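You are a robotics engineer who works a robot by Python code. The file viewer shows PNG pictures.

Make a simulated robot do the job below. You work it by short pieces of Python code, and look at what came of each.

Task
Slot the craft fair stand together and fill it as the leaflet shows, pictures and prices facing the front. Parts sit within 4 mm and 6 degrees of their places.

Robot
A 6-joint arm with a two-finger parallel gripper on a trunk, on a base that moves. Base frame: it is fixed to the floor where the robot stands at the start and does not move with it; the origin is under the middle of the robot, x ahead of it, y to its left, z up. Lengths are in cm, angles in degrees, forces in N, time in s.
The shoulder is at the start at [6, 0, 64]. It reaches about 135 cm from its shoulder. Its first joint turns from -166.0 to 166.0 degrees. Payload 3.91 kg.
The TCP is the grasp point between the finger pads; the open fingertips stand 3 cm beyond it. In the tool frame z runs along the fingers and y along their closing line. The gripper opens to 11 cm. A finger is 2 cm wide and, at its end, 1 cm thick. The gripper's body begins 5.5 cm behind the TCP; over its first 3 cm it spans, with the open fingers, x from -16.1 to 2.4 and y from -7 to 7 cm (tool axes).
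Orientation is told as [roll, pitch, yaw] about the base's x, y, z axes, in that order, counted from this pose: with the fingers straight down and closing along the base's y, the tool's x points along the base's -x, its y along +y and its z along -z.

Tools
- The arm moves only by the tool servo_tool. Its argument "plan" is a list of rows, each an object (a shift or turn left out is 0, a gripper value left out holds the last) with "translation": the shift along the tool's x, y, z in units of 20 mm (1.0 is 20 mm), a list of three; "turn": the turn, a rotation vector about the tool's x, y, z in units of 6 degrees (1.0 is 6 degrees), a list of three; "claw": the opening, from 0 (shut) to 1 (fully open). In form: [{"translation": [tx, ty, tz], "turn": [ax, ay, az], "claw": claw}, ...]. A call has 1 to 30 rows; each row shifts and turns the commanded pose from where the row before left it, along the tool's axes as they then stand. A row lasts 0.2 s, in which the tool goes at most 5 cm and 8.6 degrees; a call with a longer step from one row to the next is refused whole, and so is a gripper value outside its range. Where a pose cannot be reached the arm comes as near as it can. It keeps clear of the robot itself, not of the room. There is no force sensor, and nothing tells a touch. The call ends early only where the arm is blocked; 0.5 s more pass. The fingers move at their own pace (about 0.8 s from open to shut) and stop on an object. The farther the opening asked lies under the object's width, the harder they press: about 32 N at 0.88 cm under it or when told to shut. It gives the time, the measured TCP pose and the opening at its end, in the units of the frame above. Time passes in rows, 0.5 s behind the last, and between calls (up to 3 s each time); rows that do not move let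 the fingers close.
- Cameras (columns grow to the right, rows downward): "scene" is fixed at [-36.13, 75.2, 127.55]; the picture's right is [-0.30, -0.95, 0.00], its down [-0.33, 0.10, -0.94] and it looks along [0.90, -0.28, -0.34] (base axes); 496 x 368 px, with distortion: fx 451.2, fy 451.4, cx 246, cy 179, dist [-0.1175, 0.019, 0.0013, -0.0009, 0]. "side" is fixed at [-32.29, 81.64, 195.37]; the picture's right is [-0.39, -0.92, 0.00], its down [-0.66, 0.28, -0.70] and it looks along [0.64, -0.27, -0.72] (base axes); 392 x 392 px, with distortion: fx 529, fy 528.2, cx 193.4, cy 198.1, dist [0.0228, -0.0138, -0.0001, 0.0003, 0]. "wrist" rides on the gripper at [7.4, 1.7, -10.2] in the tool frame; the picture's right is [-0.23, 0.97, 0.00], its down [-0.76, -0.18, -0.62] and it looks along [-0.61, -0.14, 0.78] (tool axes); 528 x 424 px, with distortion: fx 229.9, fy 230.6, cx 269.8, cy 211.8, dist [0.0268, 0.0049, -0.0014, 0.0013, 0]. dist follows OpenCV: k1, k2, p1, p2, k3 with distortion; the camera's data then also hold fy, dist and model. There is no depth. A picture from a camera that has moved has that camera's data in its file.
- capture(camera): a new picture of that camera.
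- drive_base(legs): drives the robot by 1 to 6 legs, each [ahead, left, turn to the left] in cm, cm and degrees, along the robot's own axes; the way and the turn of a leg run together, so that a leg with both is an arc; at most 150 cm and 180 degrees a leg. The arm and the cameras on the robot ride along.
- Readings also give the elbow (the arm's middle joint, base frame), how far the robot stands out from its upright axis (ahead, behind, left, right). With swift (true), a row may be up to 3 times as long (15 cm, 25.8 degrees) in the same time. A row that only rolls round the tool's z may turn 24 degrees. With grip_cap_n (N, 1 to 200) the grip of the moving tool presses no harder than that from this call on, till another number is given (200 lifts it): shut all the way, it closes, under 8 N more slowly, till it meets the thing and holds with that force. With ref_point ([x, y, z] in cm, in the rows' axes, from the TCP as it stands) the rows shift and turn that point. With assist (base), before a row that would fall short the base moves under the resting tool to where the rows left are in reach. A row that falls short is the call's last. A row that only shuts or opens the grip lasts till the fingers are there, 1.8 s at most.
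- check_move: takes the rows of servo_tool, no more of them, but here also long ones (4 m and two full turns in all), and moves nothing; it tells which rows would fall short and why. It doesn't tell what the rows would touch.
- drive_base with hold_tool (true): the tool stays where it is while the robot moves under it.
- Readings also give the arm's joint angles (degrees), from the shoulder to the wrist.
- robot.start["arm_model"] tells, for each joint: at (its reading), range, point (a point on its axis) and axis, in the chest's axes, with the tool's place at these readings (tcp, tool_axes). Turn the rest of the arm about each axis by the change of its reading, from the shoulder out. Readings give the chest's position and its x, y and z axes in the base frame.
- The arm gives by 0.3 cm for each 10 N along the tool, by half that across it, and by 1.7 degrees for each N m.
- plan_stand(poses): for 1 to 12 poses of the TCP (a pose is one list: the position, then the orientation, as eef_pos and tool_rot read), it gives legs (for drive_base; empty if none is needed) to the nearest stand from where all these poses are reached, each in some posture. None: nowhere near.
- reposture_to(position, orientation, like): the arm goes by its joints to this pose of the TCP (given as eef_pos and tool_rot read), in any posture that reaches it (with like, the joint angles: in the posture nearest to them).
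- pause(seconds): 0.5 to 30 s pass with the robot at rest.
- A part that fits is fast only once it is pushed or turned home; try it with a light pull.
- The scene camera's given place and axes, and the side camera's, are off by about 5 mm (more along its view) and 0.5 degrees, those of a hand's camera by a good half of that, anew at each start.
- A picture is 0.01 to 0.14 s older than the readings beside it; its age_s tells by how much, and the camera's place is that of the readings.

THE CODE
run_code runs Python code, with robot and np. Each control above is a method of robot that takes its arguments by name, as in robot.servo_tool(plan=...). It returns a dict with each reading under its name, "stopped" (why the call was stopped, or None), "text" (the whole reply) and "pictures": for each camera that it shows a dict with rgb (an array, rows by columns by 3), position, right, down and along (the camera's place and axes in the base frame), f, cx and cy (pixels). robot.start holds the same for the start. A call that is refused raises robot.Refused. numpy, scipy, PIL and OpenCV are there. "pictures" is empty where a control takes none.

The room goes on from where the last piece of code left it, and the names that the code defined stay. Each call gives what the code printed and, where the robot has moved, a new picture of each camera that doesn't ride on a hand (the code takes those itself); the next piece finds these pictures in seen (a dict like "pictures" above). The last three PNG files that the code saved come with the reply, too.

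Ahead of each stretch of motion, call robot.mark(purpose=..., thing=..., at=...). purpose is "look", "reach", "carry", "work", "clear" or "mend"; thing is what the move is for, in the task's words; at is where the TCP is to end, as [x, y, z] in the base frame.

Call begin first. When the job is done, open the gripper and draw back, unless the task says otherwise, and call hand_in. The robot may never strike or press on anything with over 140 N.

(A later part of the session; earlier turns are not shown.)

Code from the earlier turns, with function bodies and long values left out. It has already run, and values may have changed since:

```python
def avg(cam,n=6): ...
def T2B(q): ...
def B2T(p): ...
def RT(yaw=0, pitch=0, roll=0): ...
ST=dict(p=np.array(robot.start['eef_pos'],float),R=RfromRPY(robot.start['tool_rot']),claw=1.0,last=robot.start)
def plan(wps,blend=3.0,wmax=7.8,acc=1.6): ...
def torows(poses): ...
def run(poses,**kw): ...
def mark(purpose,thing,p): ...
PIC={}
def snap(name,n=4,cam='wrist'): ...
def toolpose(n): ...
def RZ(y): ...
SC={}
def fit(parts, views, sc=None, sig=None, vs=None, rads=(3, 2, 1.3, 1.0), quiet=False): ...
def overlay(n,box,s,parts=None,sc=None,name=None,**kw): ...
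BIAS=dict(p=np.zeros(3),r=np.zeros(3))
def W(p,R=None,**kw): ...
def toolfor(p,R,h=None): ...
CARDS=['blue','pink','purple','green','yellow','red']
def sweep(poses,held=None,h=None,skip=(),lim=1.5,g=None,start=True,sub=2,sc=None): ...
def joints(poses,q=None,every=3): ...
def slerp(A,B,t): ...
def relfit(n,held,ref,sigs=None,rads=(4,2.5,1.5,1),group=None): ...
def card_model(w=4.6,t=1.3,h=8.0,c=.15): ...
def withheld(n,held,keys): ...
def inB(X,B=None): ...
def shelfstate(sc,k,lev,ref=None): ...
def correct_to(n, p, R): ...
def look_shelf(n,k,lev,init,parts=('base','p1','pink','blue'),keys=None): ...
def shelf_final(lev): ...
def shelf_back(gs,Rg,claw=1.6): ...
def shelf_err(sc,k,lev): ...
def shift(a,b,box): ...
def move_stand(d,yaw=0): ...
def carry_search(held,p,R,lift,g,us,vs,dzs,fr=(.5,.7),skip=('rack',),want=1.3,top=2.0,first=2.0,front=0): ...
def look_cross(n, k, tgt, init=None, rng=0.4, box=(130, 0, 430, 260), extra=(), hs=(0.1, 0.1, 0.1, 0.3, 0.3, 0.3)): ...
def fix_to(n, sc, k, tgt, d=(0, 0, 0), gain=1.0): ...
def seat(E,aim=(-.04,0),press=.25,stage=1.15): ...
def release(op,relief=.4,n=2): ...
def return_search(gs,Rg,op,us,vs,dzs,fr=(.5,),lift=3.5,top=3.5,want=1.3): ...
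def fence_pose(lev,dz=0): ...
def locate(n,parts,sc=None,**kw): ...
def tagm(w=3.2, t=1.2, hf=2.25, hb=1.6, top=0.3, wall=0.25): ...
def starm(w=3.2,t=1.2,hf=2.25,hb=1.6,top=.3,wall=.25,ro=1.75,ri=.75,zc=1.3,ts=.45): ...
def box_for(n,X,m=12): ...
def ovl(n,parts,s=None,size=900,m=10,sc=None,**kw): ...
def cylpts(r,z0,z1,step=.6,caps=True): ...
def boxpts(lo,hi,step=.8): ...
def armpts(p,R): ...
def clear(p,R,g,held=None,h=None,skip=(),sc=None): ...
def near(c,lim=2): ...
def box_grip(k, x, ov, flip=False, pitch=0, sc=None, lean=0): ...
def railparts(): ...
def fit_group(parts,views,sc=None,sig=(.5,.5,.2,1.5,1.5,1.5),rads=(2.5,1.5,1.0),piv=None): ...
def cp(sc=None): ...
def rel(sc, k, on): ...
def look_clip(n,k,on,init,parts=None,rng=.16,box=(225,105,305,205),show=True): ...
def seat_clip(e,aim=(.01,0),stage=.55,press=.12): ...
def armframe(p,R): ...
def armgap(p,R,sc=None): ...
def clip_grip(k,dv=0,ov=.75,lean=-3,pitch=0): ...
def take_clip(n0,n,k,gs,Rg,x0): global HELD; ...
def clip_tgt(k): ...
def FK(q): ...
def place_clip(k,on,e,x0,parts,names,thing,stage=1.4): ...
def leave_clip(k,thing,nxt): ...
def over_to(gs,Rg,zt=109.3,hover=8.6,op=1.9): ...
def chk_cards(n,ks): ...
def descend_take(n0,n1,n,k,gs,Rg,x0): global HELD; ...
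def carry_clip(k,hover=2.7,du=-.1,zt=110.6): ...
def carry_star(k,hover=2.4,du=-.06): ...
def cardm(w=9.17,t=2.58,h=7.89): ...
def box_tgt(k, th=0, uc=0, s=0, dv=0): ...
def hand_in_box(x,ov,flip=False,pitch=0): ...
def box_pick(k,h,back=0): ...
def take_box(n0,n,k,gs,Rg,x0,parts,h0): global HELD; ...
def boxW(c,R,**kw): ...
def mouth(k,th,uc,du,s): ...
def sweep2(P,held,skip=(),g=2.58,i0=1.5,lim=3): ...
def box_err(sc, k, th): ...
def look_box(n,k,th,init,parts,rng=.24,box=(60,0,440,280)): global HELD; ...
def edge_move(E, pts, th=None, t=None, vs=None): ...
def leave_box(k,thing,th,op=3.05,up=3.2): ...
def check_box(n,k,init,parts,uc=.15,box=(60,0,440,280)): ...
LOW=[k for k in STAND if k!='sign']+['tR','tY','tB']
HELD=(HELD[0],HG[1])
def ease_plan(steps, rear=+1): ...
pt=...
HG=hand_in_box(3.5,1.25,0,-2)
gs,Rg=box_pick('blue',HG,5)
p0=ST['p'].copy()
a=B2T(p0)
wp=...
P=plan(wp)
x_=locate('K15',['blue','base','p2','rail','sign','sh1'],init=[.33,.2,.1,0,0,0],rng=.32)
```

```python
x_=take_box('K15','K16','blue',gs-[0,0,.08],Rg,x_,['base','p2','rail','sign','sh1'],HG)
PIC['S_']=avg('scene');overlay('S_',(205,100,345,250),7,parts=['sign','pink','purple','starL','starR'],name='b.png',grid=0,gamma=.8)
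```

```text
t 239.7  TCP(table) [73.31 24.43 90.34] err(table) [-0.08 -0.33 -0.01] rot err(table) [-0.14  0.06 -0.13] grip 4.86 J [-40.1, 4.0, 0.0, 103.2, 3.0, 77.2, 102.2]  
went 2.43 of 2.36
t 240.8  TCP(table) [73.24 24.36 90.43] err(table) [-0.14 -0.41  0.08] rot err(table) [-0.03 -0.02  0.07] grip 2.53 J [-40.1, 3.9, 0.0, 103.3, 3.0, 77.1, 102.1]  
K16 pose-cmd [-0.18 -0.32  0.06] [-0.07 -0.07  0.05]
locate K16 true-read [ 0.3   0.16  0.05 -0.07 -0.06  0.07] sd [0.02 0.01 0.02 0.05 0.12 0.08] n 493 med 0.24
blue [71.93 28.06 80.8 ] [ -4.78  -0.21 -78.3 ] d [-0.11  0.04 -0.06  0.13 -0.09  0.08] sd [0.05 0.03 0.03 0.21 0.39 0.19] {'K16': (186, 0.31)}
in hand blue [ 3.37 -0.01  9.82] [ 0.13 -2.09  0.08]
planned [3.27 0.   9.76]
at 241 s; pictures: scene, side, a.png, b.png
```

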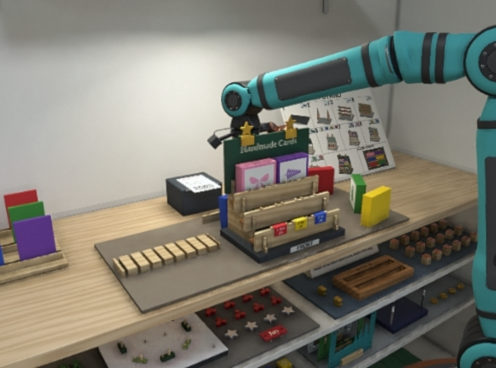

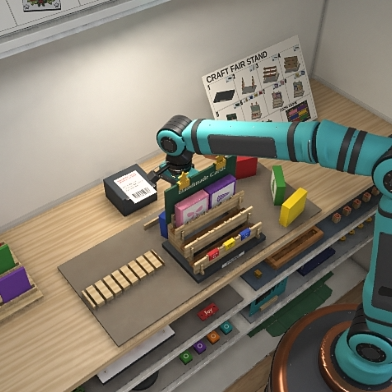

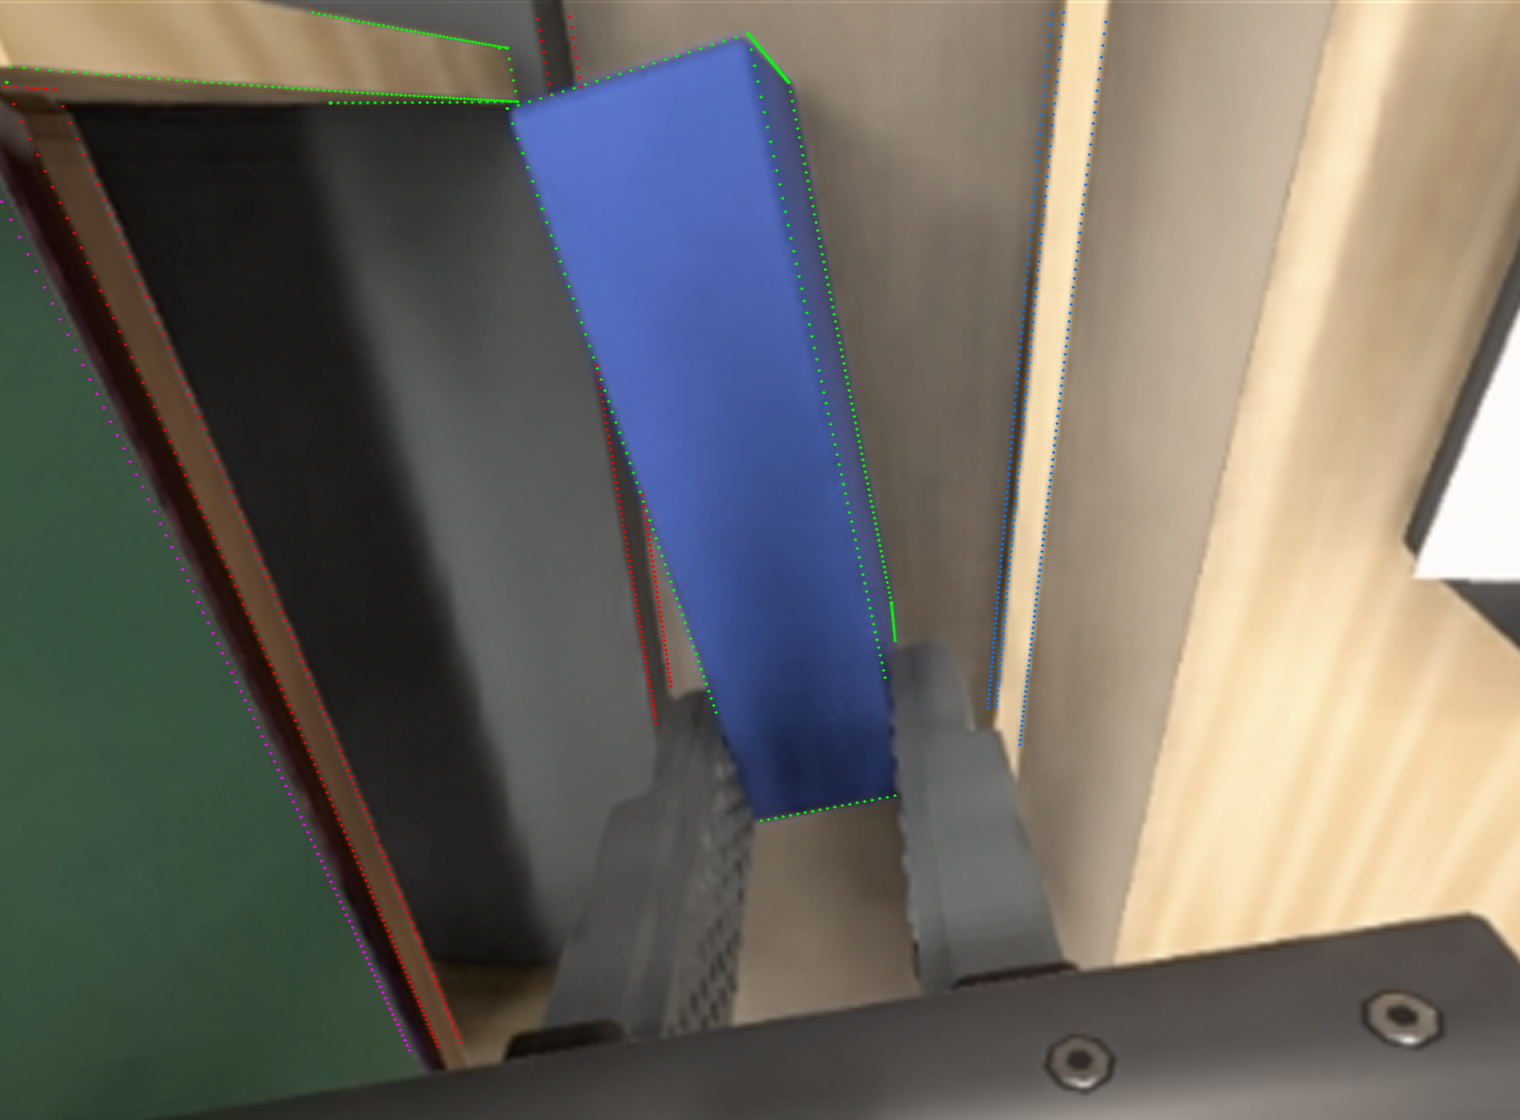

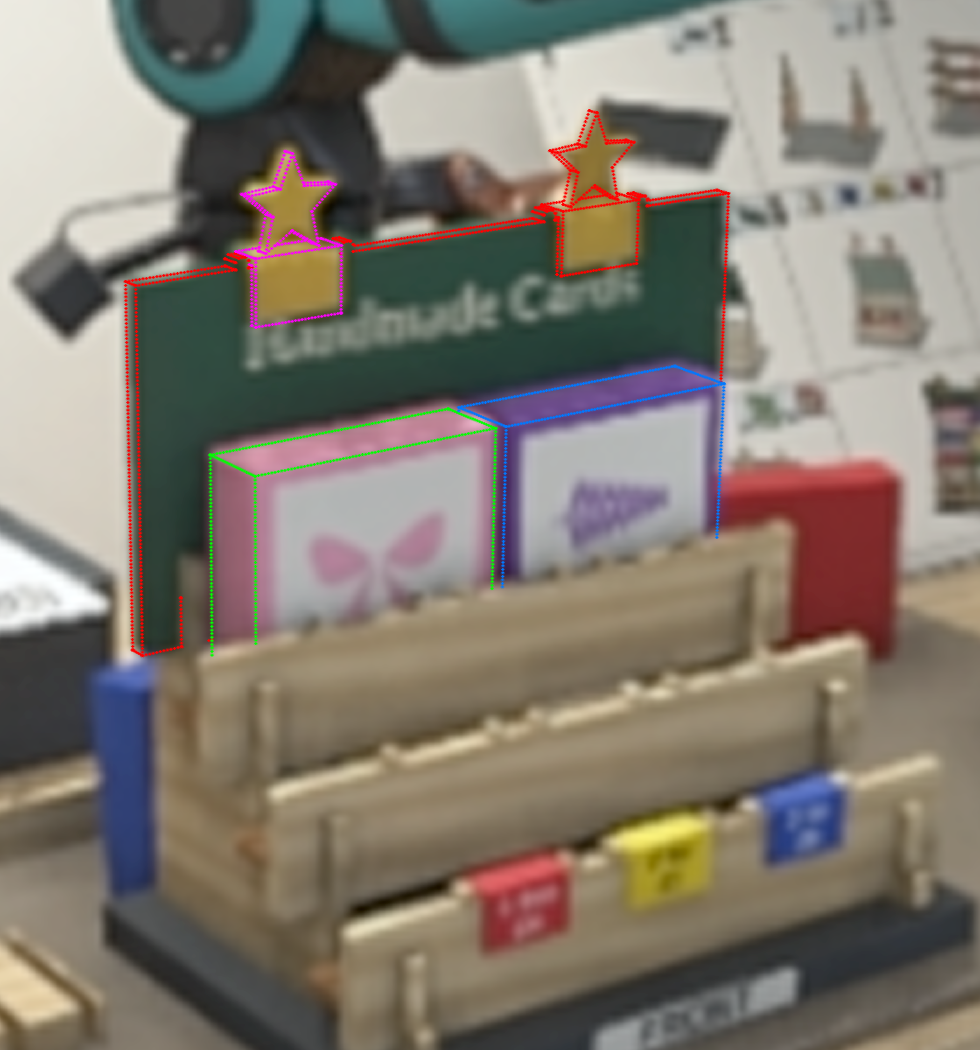

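```python
HELD=(HELD[0]*[1,0,1]+[0,-.03,0],HG[1])
BIAS['p']=T2B([.08,-.12,-.05]); BIAS['r']=T2B(np.radians([0,.3,.15]))
TH=3.5;UC=.03
pm,Rm_=mouth('blue',TH,UC,.13,3.4);m=B2T(pm);print(m)
g0=ST['p'].copy();Rt=toolfor(pm,Rm_)[1]
wp=[dict(p=g0+T2B([.3,0,2]),v=2,b=.5),dict(p=g0+T2B([1.6,1,10]),R=slerp(ST['R'],Rt,.3),b=4),boxW([72.5,42.5,96],slerp(RZ(-88),Rm_,.2),b=5),boxW([59.2,42.5,95.5],Rm_,b=5),boxW([m[0]-.9,m[1],m[2]+4.4],Rm_,b=2.5),W(*toolfor(*mouth('blue',TH,UC,.1,4.8)),v=1.5,b=.5),W(*toolfor(pm,Rm_),v=.9)]
P=plan(wp);b=sweep2(P,'blue');joints(P)
for q,R,c in P: print(B2T(q+R@HELD[0]),near(clear(q+BIAS['p'],R,2.58,'blue'),2))
```

```text
[60.6  27.72 90.62]
16 rows; nearest: part-p2 0.32@15, part-fA 0.38@15, part-fB 0.64@15, tip-pink 0.82@15, tip-purple 0.87@15, part-sh1 1.19@15, part-pink 1.36@15, part-purple 1.44@15, body-starL 1.86@15, body-sign 2.01@0.333333, fing-pink 2.29@15, fing-purple 2.29@15, fing-sign 2.59@4.66667, tip-sign 2.68@5.33333
J min [-59. -12.   0.  86.  -1.  77. 102.] max [-40.   6.   0. 109.   3.  87. 134.] step [4. 4. 0. 4. 1. 3. 5.] end [-47. -12.   0. 109.  -0.  79. 122.]
[72.   28.24 82.13] part-base 1.18, part-table 1.25, body-sign 1.52, part-p2 1.76
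[72.56 28.51 84.64] body-sign 1.86
[73.43 29.15 88.34] 
[73.73 31.57 91.43] 
[73.35 35.19 93.02] 
[72.88 38.85 94.5 ] 
[70.93 41.83 95.66] 
[67.3  42.62 95.85] 
[63.48 42.61 95.71] 
[60.13 41.01 95.53] 
[59.36 37.19 95.38] 
[59.5  33.2  95.25] 
[59.62 29.51 95.13] 
[59.97 27.85 93.94] part-fA 1.35, part-pink 1.96
[60.34 27.84 92.54] part-fA 0.62, part-p2 0.89, part-pink 1.60, tip-pink 1.65, tip-purple 1.67, part-purple 1.67
[60.51 27.84 91.48] part-p2 0.32, part-fA 0.45, tip-pink 0.91, tip-purple 0.96, part-fB 1.34, part-pink 1.43, part-purple 1.50, part-sh1 1.75
[60.58 27.84 90.68] part-p2 0.32, part-fA 0.38, part-fB 0.64, tip-pink 0.82, tip-purple 0.87, part-sh1 1.19, part-pink 1.36, part-purple 1.44, body-starL 1.86
at 241 s; pictures: none, as the robot has not moved
```

```python
mark('carry','blue card box',toolfor(*box_tgt('blue',TH,UC))[0]);run(P)
REF=LOW+['pink','purple','sign']
x_,sc,E=look_box('K17','blue',TH,[.25,0,-.08,0,0,.1],REF,rng=.32)
```

```text
t 244.7  TCP(table) [ 59.76  23.83 100.35] err(table) [-0.19 -0.3  -0.  ] rot err(table) [ 0.2   0.1  -0.02] grip 2.53 J [-47.3, -11.9, 0.0, 108.9, -0.2, 78.8, 121.8]  
K17 pose-cmd [-0.16 -0.32  0.04] [ 0.15  0.13 -0.05]
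locate K17 true-read [ 0.11  0.14 -0.05 -0.09 -0.07  0.19] sd [0.01 0.01 0.01 0.04 0.05 0.03] n 1285 med 0.30
in hand blue [ 3.36 -0.02  9.79] [ 0.06 -2.18  0.07]
front bottom edge (left,right) [-0.14 -0.06  3.46] [-0.13 -0.06  3.47] lean 3.8
part-p2 0.38, part-fA 0.54, part-fB 0.62, tip-pink 0.96, tip-purple 0.98
at 245 s; pictures: scene, side, a.png, b.png
```

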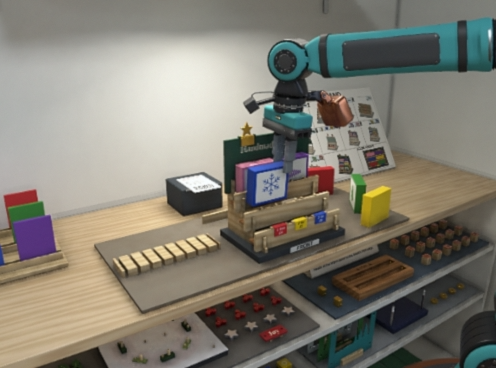

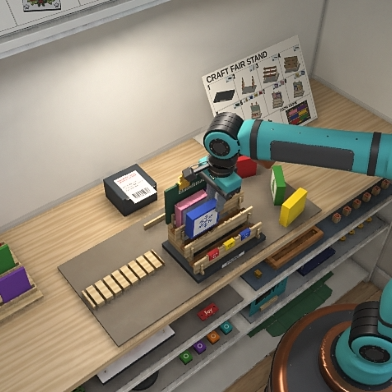

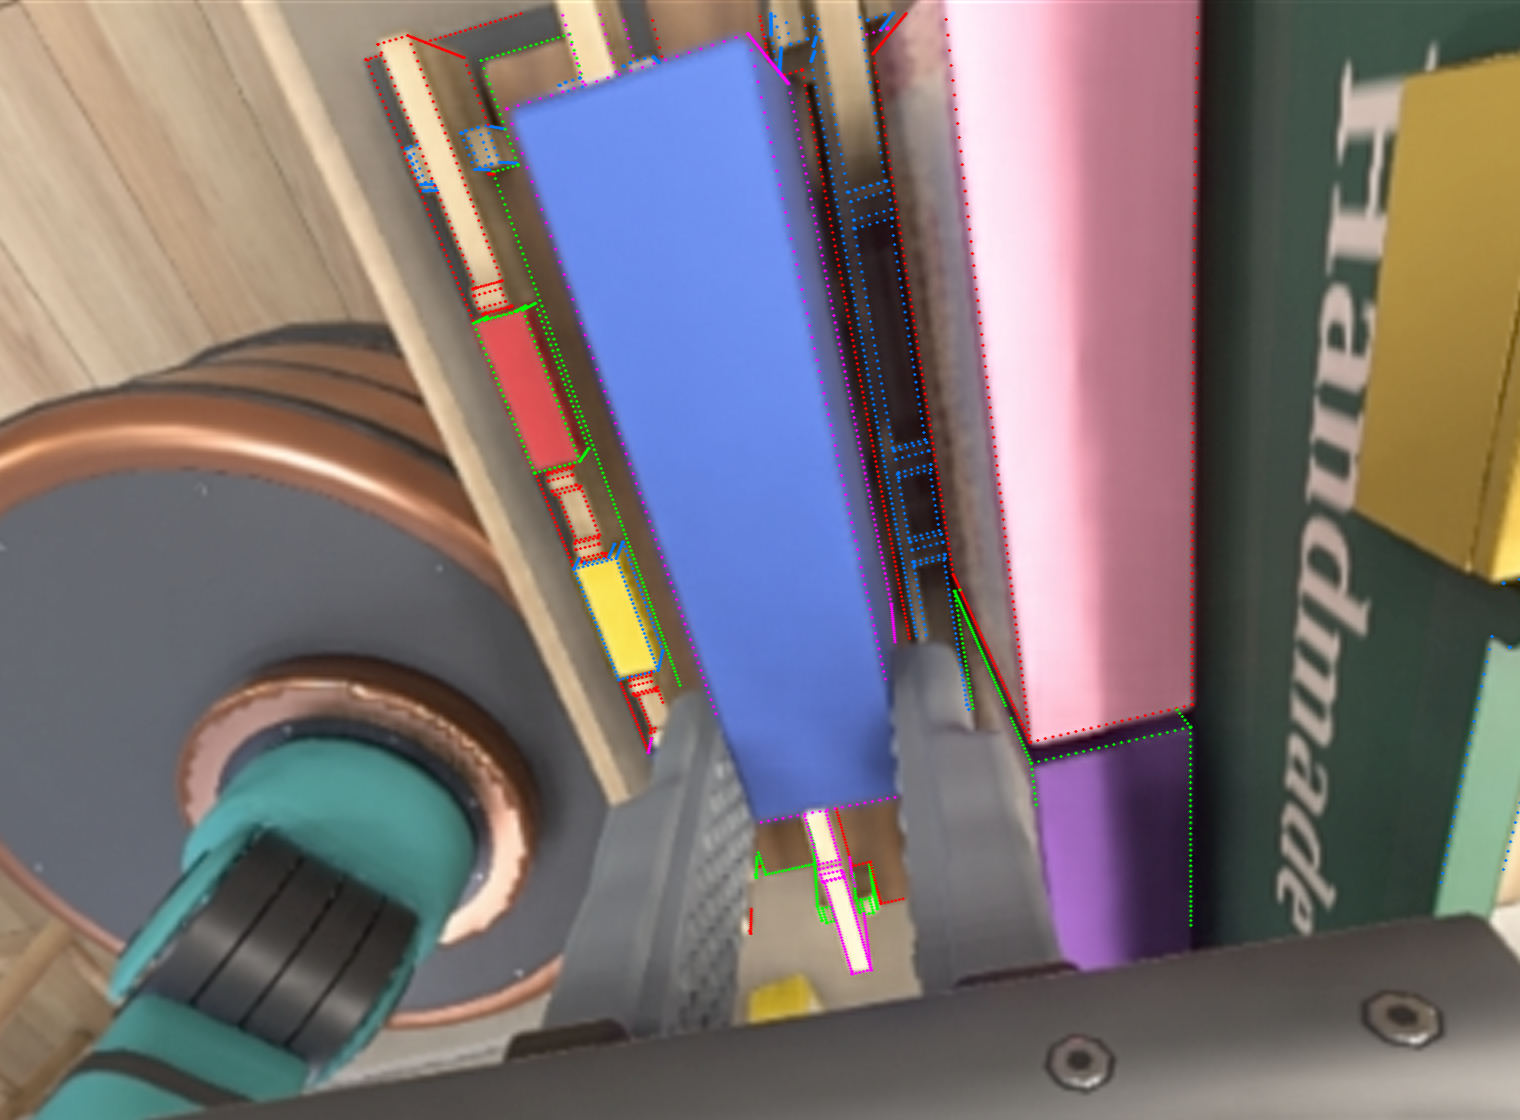

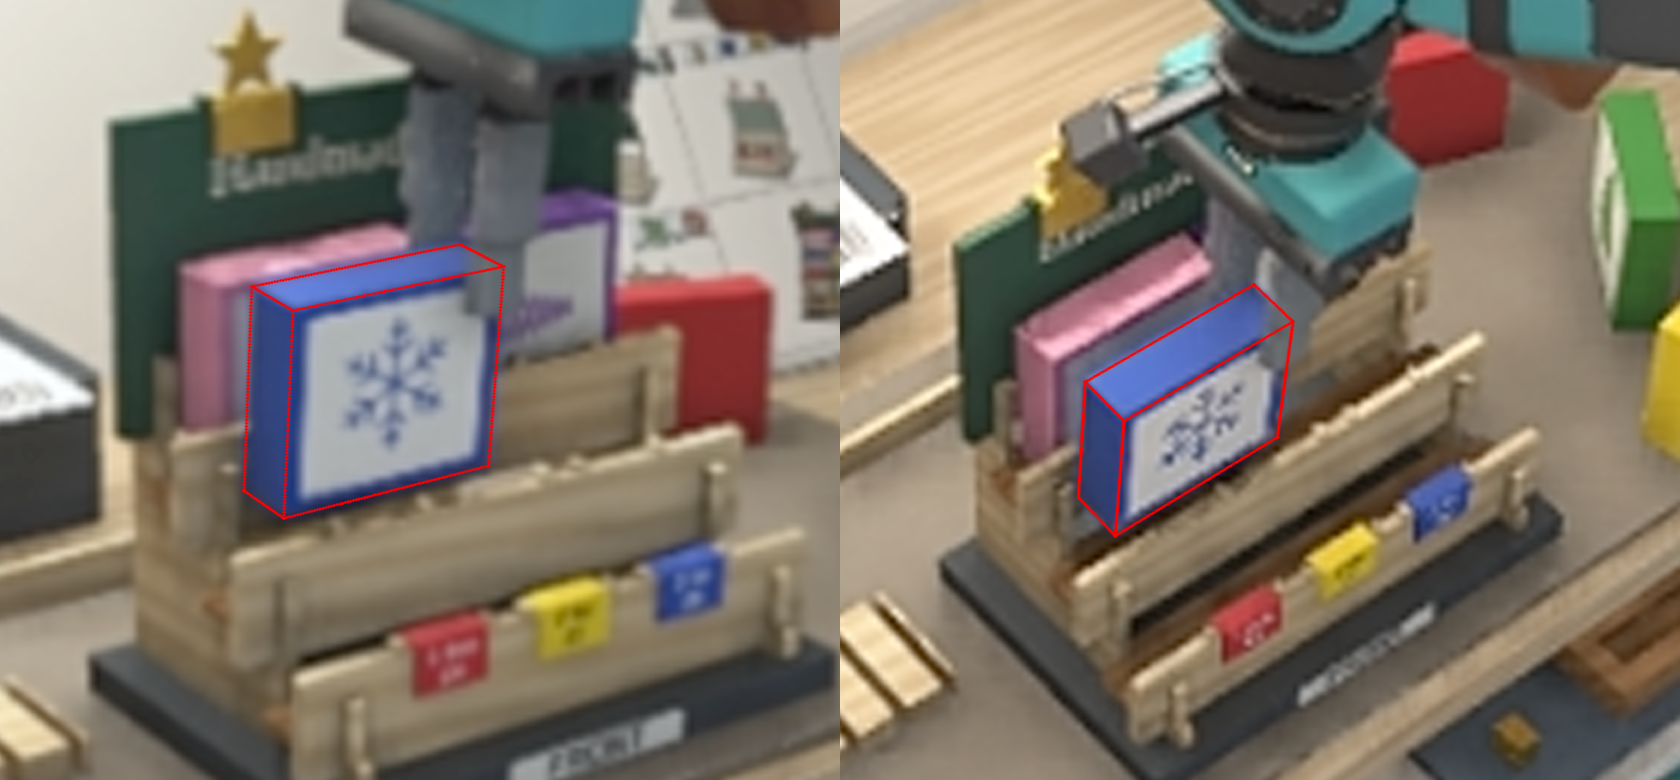

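```python
def finish_box(k,thing,E,x0,names,th,uc,ref,rear=1,back=.1,op=3.03):
    edge_move(E,[(uc,0,2.8),(uc+.03,0,1.2),(uc+.03,0,.25)],vs=[.45,.8,.5])
    x,sc,E=look_box(names[0],k,th,x0,ref,rng=.16);e=E.mean(0)
    if abs(e[0]-uc)>.16 or abs(e[1])>.16 or e[2]>.5: return x,sc,E,False
    edge_move(E,[((e[0]+uc)/2,e[1]/2,-.04)],vs=[.3])
    d=(op-2.585)/2
    P=ease_plan([(d,.03,0,op),(d,.03,0,op),(d+back*.3,.2,0,op),(d+back*.7,.5,0,op),(d+back*.8,.85,0,op),(d+back*.6,1.3,0,op),(d,2.1,0,op),(d-.1,3.1,0,op)],rear)
    mark('clear',thing,P[-1][0]);run(P)
    x=check_box(names[1],k,x,ref,uc=uc);print(box_err(SC,k,0));return x,sc,E,True
x_,sc,E,ok=finish_box('blue','blue card box',E,x_,['K18','K19'],TH,.05,REF);print(ok)
```

```text
t 246.2  TCP(table) [60.04 23.81 97.28] err(table) [-0.12 -0.38  0.14] rot err(table) [ 0.2   0.1  -0.02] grip 2.53 J [-47.1, -11.4, 0.0, 111.7, -0.2, 75.4, 121.7]  
asked 3.22 got 3.07
K18 pose-cmd [-0.13 -0.25  0.1 ] [ 0.16  0.16 -0.02]
locate K18 true-read [ 0.2   0.09 -0.09 -0.08 -0.01  0.16] sd [0.01 0.01 0.01 0.06 0.05 0.03] n 1073 med 0.32
in hand blue [ 3.34 -0.02  9.79] [ 0.17 -2.38  0.09]
front bottom edge (left,right) [ 0.19 -0.01  0.25] [ 0.2  -0.01  0.29] lean 3.8
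part-sh2 0.23, part-fA 0.29, part-p2 0.30, fing-pink 0.39, part-fB 0.44, fing-purple 0.45, tip-pink 0.63, tip-purple 0.71, part-sh1 1.02, body-sign 1.17
t 246.9  TCP(table) [59.93 23.89 97.04] err(table) [-0.16 -0.3   0.21] rot err(table) [ 0.    0.1  -0.02] grip 2.53 J [-47.2, -11.5, 0.0, 112.0, -0.2, 75.2, 121.7]  
asked 0.31 got 0.24
t 249.1  TCP(table) [59.69 23.86 99.99] err(table) [-0.3  -0.34  0.08] rot err(table) [ 0.1   0.1  -0.02] grip 3.04 J [-47.3, -11.8, 0.0, 109.1, -0.2, 78.4, 121.8]  
K19 pose-cmd [-0.3  -0.22  0.09] [ 0.07  0.12 -0.07]
locate K19 true-read [ 0.33  0.07 -0.02 -0.07 -0.04  0.2 ] sd [0.01 0.01 0.01 0.03 0.06 0.03] n 1354 med 0.39
blue [60.76 27.73 87.24] [ -0.22  -0.11 -90.71] d [-0.01  0.07  0.09 -0.22 -0.11 -0.65] sd [0.04 0.11 0.03 0.79 0.27 0.22] {'K19': (113, 0.17), 'S_': (192, 0.21), 'D_': (202, 0.29)}
centre error [0.12 0.01 0.09] rot [-0.11  0.22 -0.65]
(array([[0.17, 0.03, 0.08],
       [0.07, 0.03, 0.1 ]]), np.float64(-0.21708099087844018))
True
at 249 s; pictures: scene, side, a.png, b.png
```

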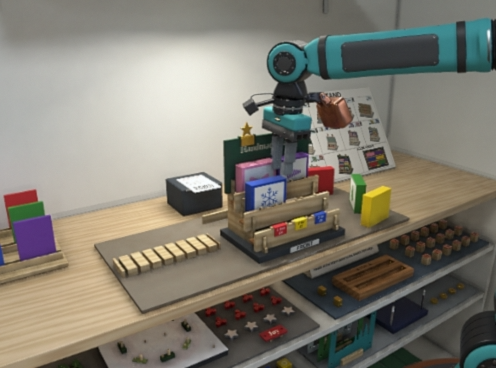

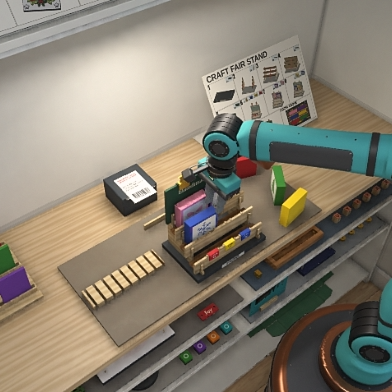

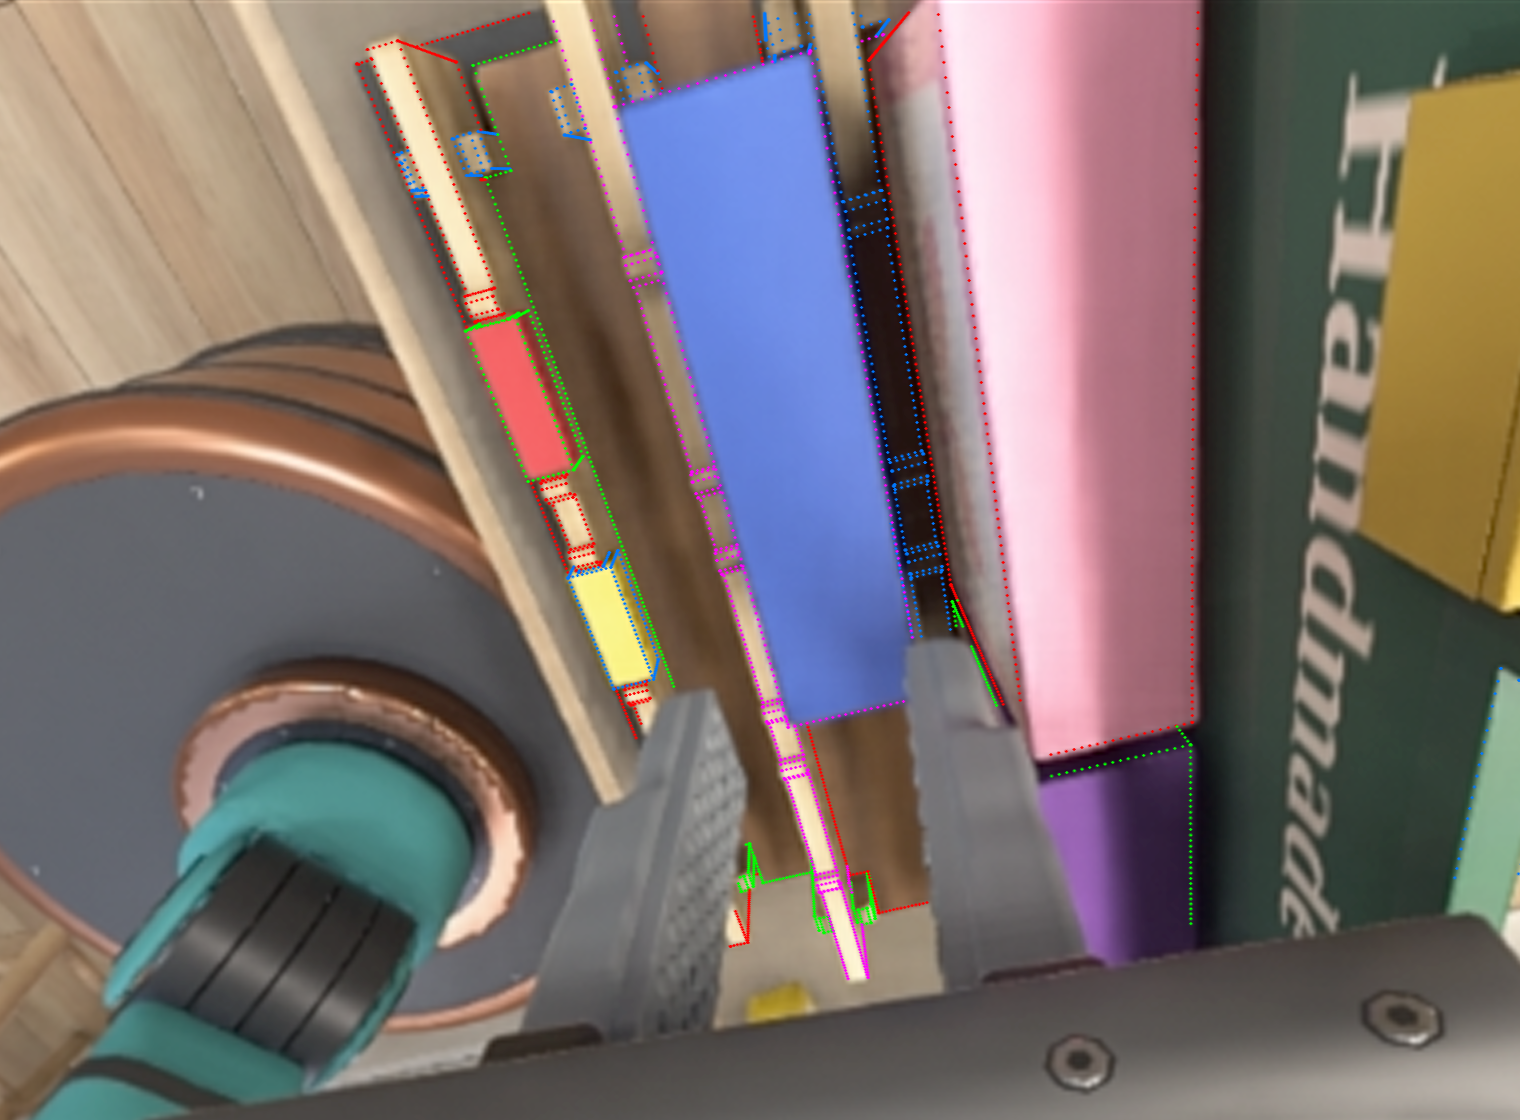

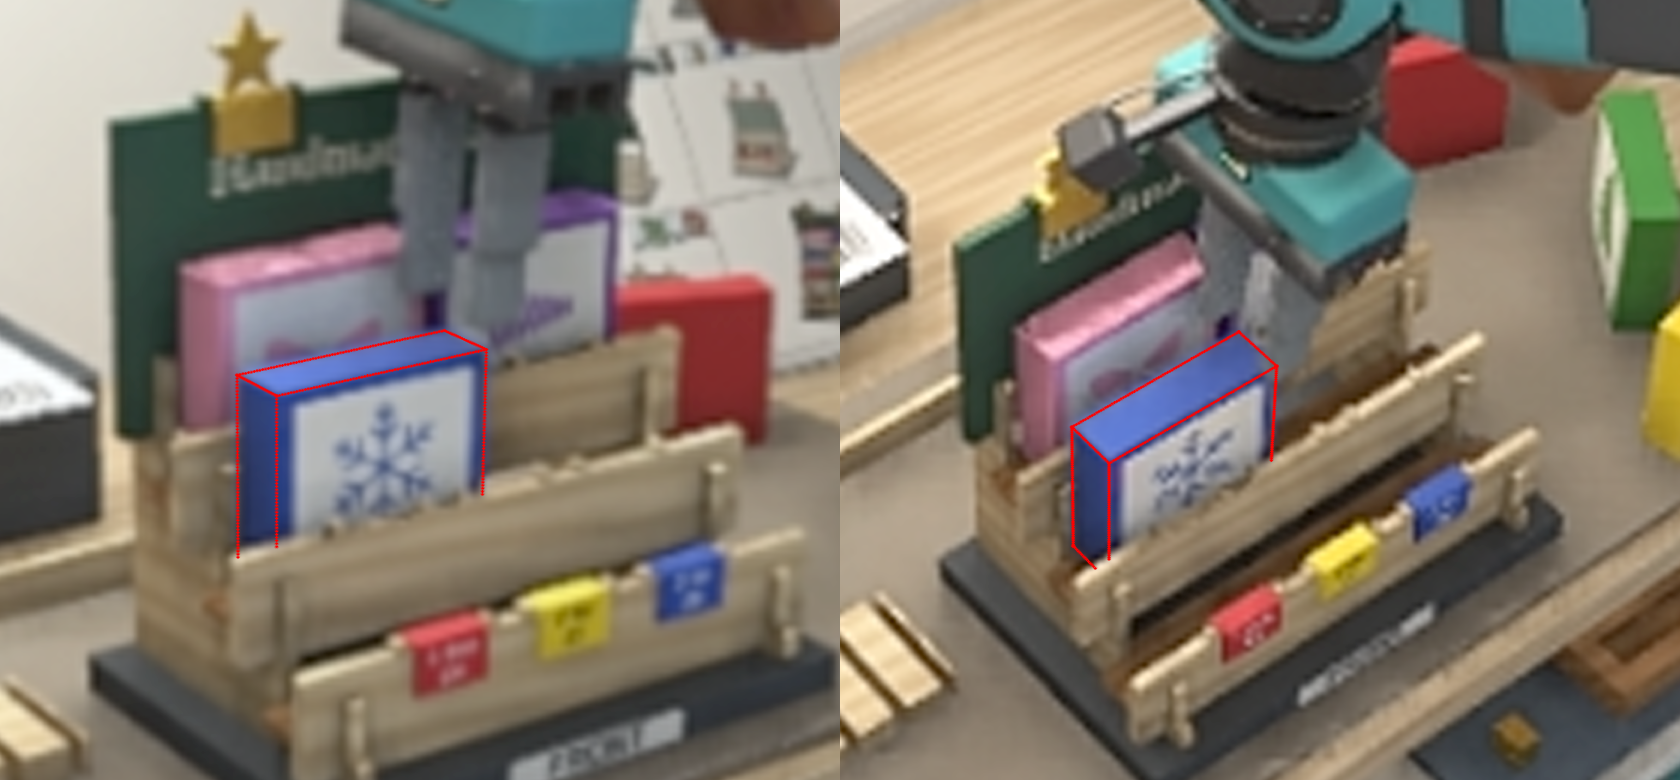

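```python
SC['blue'][1:]=box_tgt('blue',0,.14,0,.02)
BIAS['p']=T2B([-.05,-.05,0]); BIAS['r']=T2B(np.radians([0,0,.1]))
HG=hand_in_box(0,1.25,1,0);gs,Rg=box_pick('yellow',HG)
p0=ST['p'].copy();a=B2T(p0);b=B2T(gs)
wp=[dict(p=T2B([a[0]-1.2,a[1]-1,a[2]+1.6]),b=1.5),W(T2B([b[0]+.5,b[1]+3,99.5]),Rg,b=5,claw=3.8/11),W(gs+[0,0,4.5],b=1),W(gs+[0,0,2.4],v=2)]
P=plan(wp);b=sweep(P,lim=3,sub=3);joints(P)
if min([9]+[v[0] for k,v in b.items() if 1.5<v[1]<len(P)-1.5])>1.2:
    mark('reach','yellow card box',gs);run(P)
    snap('K20');x_=locate('K20',['base','p1','fA','fB','fC','sh2','sh3','tB','yellow','green'],init=[.2,0,0,0,0,.1],rng=.4)
    fit(['yellow'],['K20'],sig={k:[.15,.15,.02,.1,.1,.7] for k in CARDS},rads=(2,1.5,1))
    gs,Rg=box_pick('yellow',HG);print('TCP true',B2T(toolpose('K20')[0]),'want',B2T(gs))
    overlay('K20',(60,0,480,280),3.6,parts=['yellow','green','red','base','p1','fA','fB','fC'],name='a.png',grid=0,gamma=.8)
```

```text
10 rows; nearest: tip-pink 0.94@0.333333, tip-purple 0.96@0.333333, tip-yellow 1.30@10, body-starL 2.18@0.333333, tip-green 2.27@10, fing-purple 2.29@0.333333, tip-blue 2.30@0.333333, fing-pink 2.30@0.333333, body-sign 2.83@0.333333
J min [-47. -22.   0. 109.  -0.  78.  80.] max [-16. -12.   0. 124.   0.  84. 122.] step [5. 2. 0. 3. 0. 3. 7.] end [-16. -22.   0. 124.  -0.  78.  80.]
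t 252.4  TCP(table) [54.32 -1.59 92.94] err(table) [-0.17 -0.13  0.15] rot err(table) [ 0.1  -0.27 -0.11] grip 3.82 J [-15.7, -22.4, 0.0, 124.6, 0.0, 77.8, 79.9]  
K20 pose-cmd [-0.13 -0.12  0.22] [ 0.11 -0.21 -0.11]
locate K20 true-read [ 0.21 -0.04  0.05  0.03 -0.01  0.11] sd [0.01 0.01 0.03 0.09 0.09 0.07] n 540 med 0.27
yellow [54.42 -1.52 80.75] [  0.16   0.04 100.12] d [-0.   -0.01  0.   -0.03 -0.01 -0.2 ] sd [0.01 0.01 0.02 0.09 0.08 0.19] {'K20': (283, 0.23)}
TCP true [54.56 -1.62 93.06] want [54.44 -1.51 90.39]
at 252 s; pictures: scene, side, a.png
```

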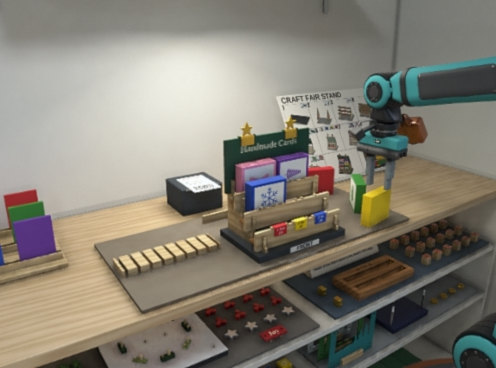

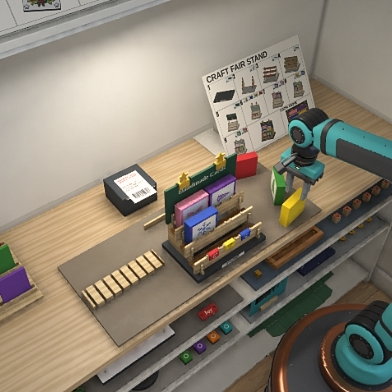

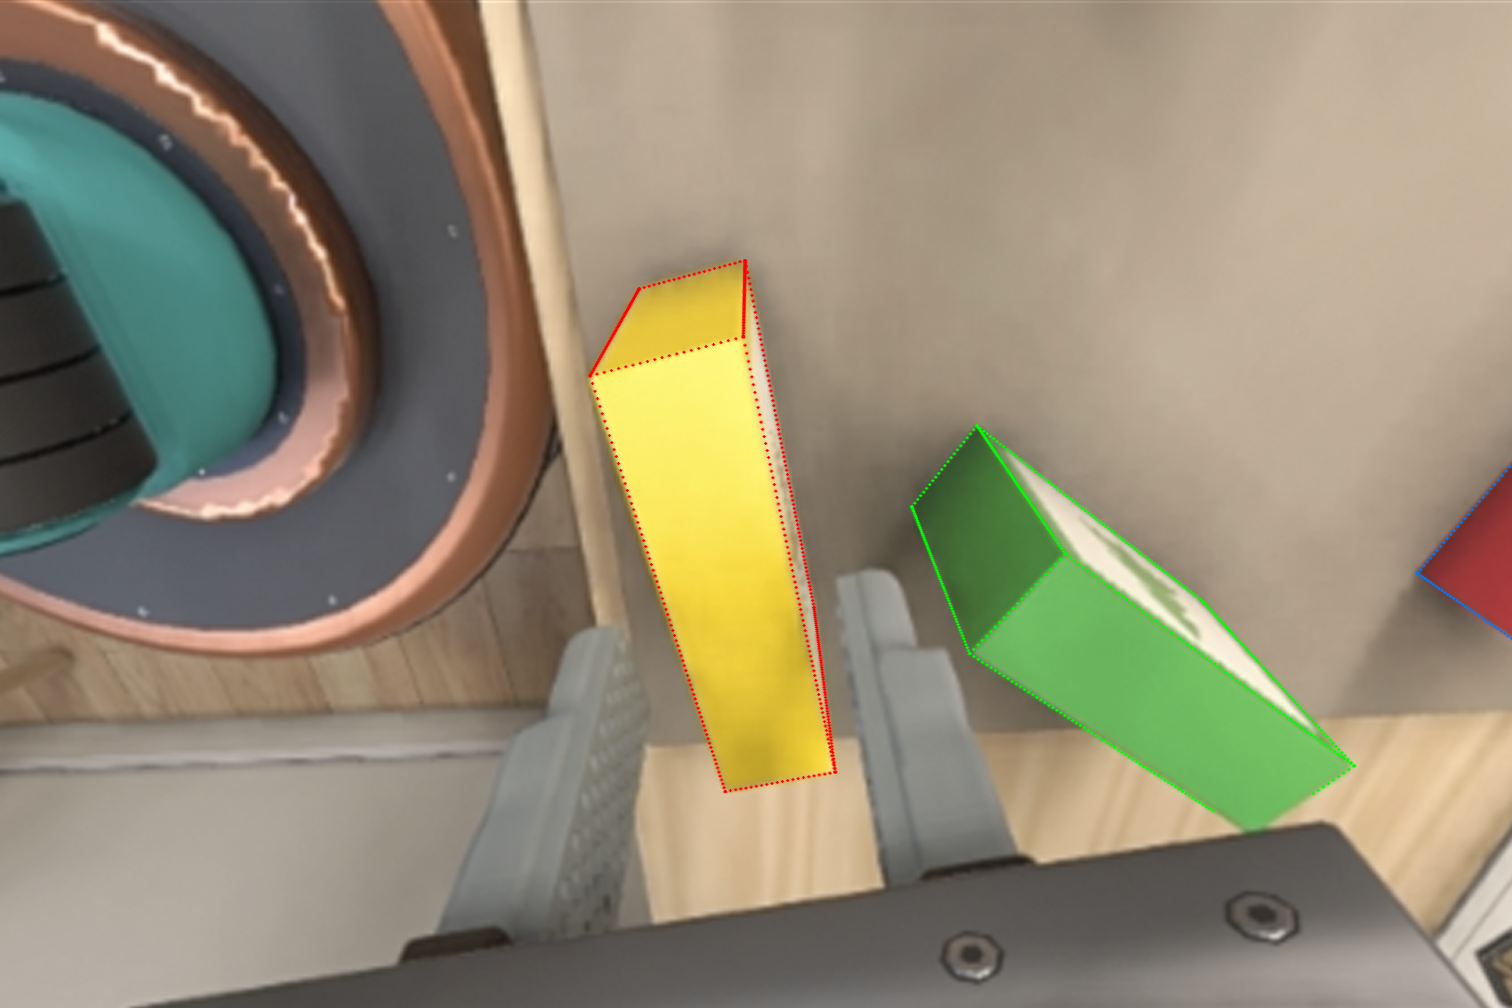

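```python
import inspect
x_=take_box('K20','K21','yellow',gs,Rg,x_,['green','red'],HG);print(x_,HELD)
print(BIAS)
```

```text
t 253.3  TCP(table) [54.25 -1.59 90.1 ] err(table) [-0.17 -0.24 -0.02] rot err(table) [-0.18  0.07 -0.03] grip 3.82 J [-16.0, -21.9, 0.0, 127.1, -0.4, 75.1, 80.3]  
went 2.84 of 2.67
t 254.4  TCP(table) [54.2  -1.63 90.13] err(table) [-0.22 -0.28  0.01] rot err(table) [ 0.13  0.02 -0.03] grip 2.52 J [-15.8, -22.0, 0.0, 127.2, 0.0, 75.0, 79.9]  
K21 pose-cmd [-0.22 -0.28  0.01] [ 0.17 -0.08 -0.02]
locate K21 true-read [ 0.25  0.08  0.2   0.03 -0.09  0.09] sd [0.02 0.03 0.05 0.11 0.08 0.07] n 240 med 0.26
yellow [54.41 -1.53 80.79] [  0.13  -0.19 100.09] d [ 0.01 -0.05  0.09 -0.07 -0.16 -0.1 ] sd [0.02 0.02 0.03 0.14 0.13 0.18] {'K21': (174, 0.24)}
in hand yellow [0.01 0.   9.55] [ -0.07  -0.16 179.9 ]
planned [0.   0.   9.64]
[ 0.25  0.08  0.2   0.03 -0.09  0.09] (array([0.01, 0.  , 9.55]), array([[ 1.,  0., -0.],
       [ 0., -1., -0.],
       [-0.,  0., -1.]]))
{'p': array([-0.03, -0.06,  0.  ]), 'r': array([0., 0., 0.])}
at 254 s; pictures: scene, side, a.png
```

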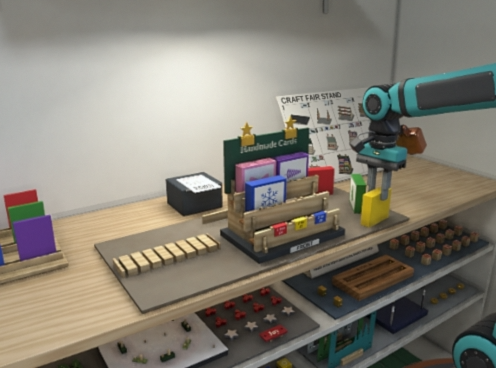

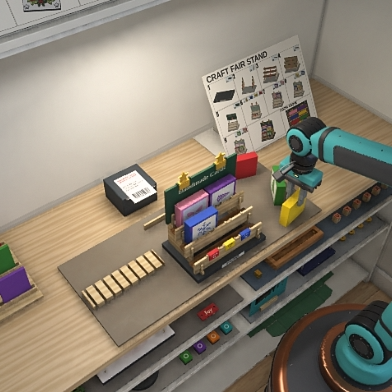

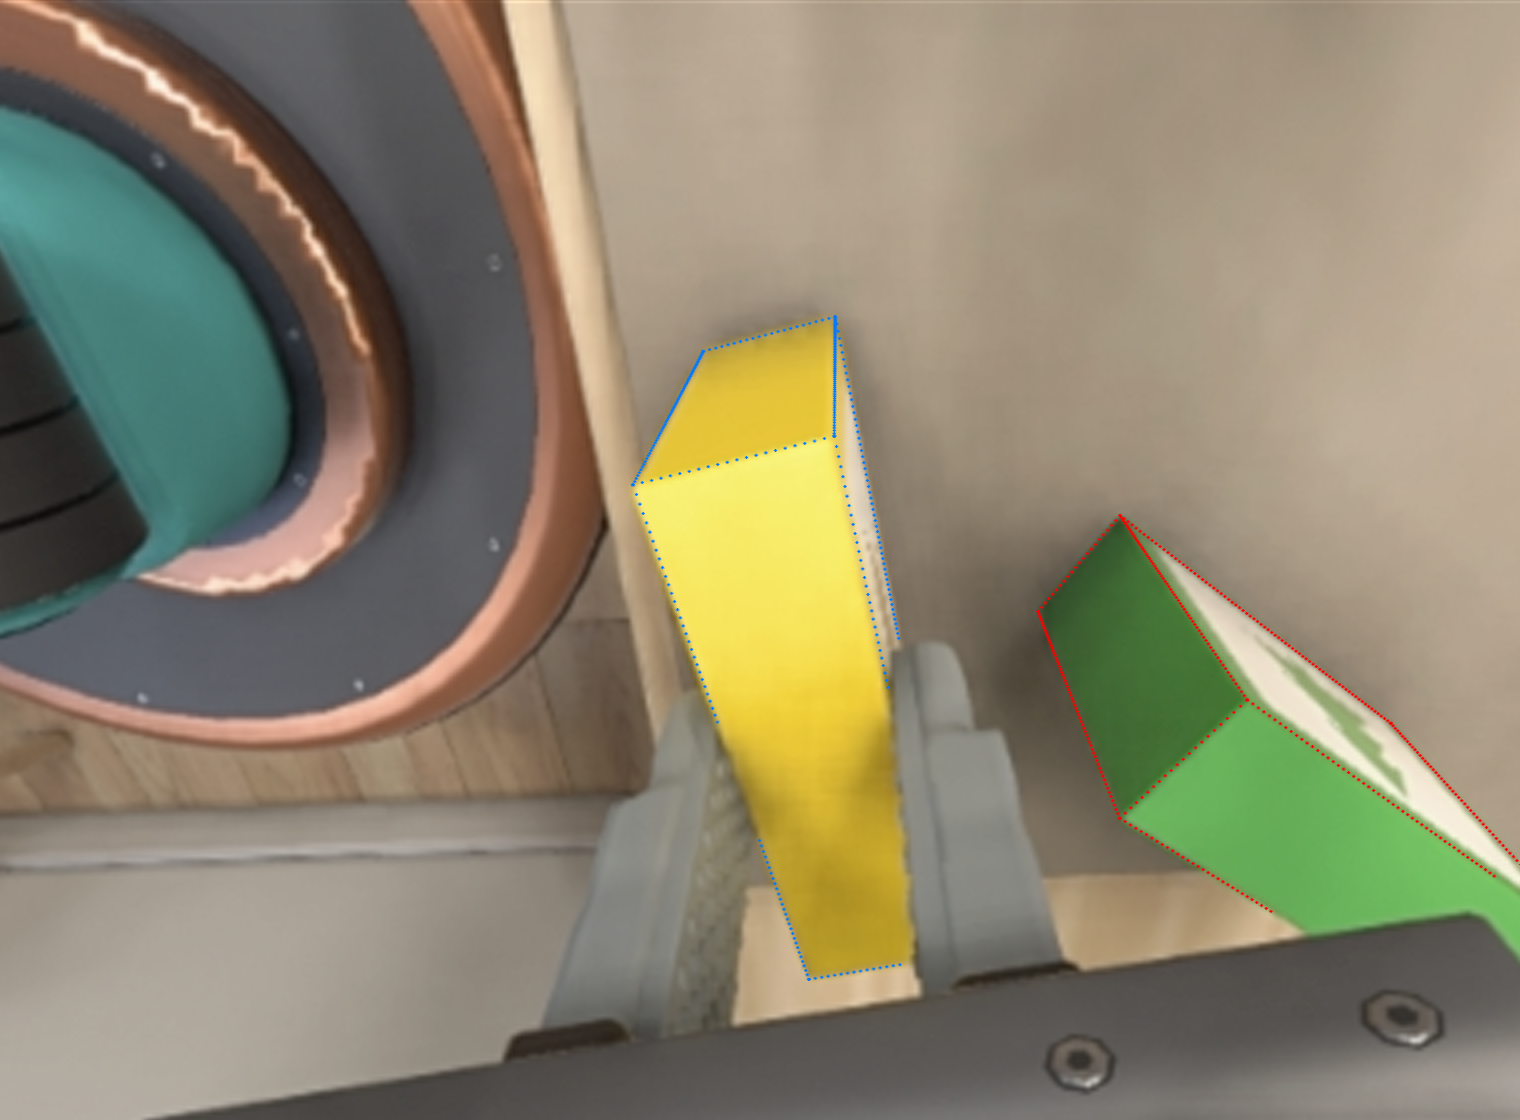

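```python
HELD=(HELD[0],HG[1])
SC['yellow'][1:]=box_tgt('yellow')
TH,UC=3.5,.04
c,R=mouth('yellow',TH,UC,.13,3.4);pt,Rt=toolfor(c,R);print(B2T(pt),joints(pt,Rt) if True else '')
print(near(clear(pt,Rt,2.58,'yellow'),2))
c2,R2=box_tgt('yellow',TH,UC,0);p2,Rr2=toolfor(c2,R2);print(B2T(p2));print(near(clear(p2,Rr2,2.58,'yellow'),2))
for o in (3.03,3.2): print(o,near(clear(p2,Rr2,o,None,skip=('yellow',)),2))
p0=B2T(ST['p']);print(p0)
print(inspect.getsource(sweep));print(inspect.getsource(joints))
```

```text
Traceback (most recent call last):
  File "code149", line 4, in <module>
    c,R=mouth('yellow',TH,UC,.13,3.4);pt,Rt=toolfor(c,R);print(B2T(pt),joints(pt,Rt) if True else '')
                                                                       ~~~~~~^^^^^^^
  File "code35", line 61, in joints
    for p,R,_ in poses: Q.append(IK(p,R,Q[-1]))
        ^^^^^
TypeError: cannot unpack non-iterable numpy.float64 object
at 254 s; pictures: none, as the robot has not moved
```

```python
print(B2T(pt));print(near(clear(pt,Rt,2.58,'yellow'),2))
c2,R2=box_tgt('yellow',TH,UC,0);p2,Rr2=toolfor(c2,R2);print(B2T(p2));print(near(clear(p2,Rr2,2.58,'yellow'),2))
for o in (3.03,3.2): print(o,near(clear(p2,Rr2,o,None,skip=('yellow',)),2))
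p0=B2T(ST['p']);print(p0)
```

```text
[ 60.01  18.13 100.15]
part-p1 0.32, part-fA 0.44, part-blue 0.47, part-fB 0.61, tip-purple 0.83, part-sh1 1.24, part-purple 1.43, body-starR 1.46, part-pink 1.53, over-starL 1.85
[60.09 18.13 96.76]
part-sh2 -0.02, part-fB 0.29, part-p1 0.32, part-fA 0.45, part-blue 0.47, fing-purple 0.50, tip-purple 0.75, tip-fA 0.84, body-starR 1.00, part-sh1 1.18, body-sign 1.29, over-starL 1.40, part-purple 1.52, part-pink 1.62, over-sign 1.69
3.03 fing-purple 0.28, tip-purple 0.53, tip-fA 0.84, body-starR 1.00, body-sign 1.29, over-starL 1.40, over-sign 1.69
3.2 fing-purple 0.20, tip-purple 0.44, tip-fA 0.84, body-starR 1.00, body-sign 1.29, over-starL 1.40, over-sign 1.69
[54.42 -1.35 90.12]
at 254 s; pictures: none, as the robot has not moved
```

```python
BIAS['p']=T2B([0,-.12,-.03]);BIAS['r']=T2B(np.radians([0,.2,.0]))
pm=B2T(pt)
wp=[dict(p=ST['p']+[0,0,3.5],v=2.5,b=2),
    W(T2B([53.6,0,98.5]),RT(-45)),
    W(T2B([53.6,3.5,102.5]),RT(5)),
    W(T2B([54.6,9,104.6]),RT(52)),
    W(T2B([57.6,17.2,105.0]),Rt,b=2),
    W(T2B(pm+[-.7,0,3.2]),Rt,v=2,b=1),
    W(pt,Rt,v=1.2)]
P=plan(wp);sweep2(P,'yellow');joints(P);
print(robot.check_move(plan=torows(P[:30]))['text'][:400])
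```

```text
27 rows; nearest: part-p1 0.32@25.3333, part-fA 0.41@26, part-blue 0.47@26, part-fB 0.63@26, tip-purple 0.82@26, part-sh1 1.21@26, part-purple 1.39@26, part-green 1.47@4, body-starR 1.48@26, part-pink 1.50@26, over-starL 1.87@26, fing-purple 2.17@26, body-sign 2.39@26, over-starR 2.65@13.6667
J min [-42. -23.   0. 108.  -2.  75. -64.] max [-16. -14.   0. 127.   0.  89.  80.] step [2. 1. 0. 2. 0. 2. 7.] end [-42. -14.   0. 111.  -2.  80. -64.]
every row is in reach
at 254 s; pictures: scene, side
```

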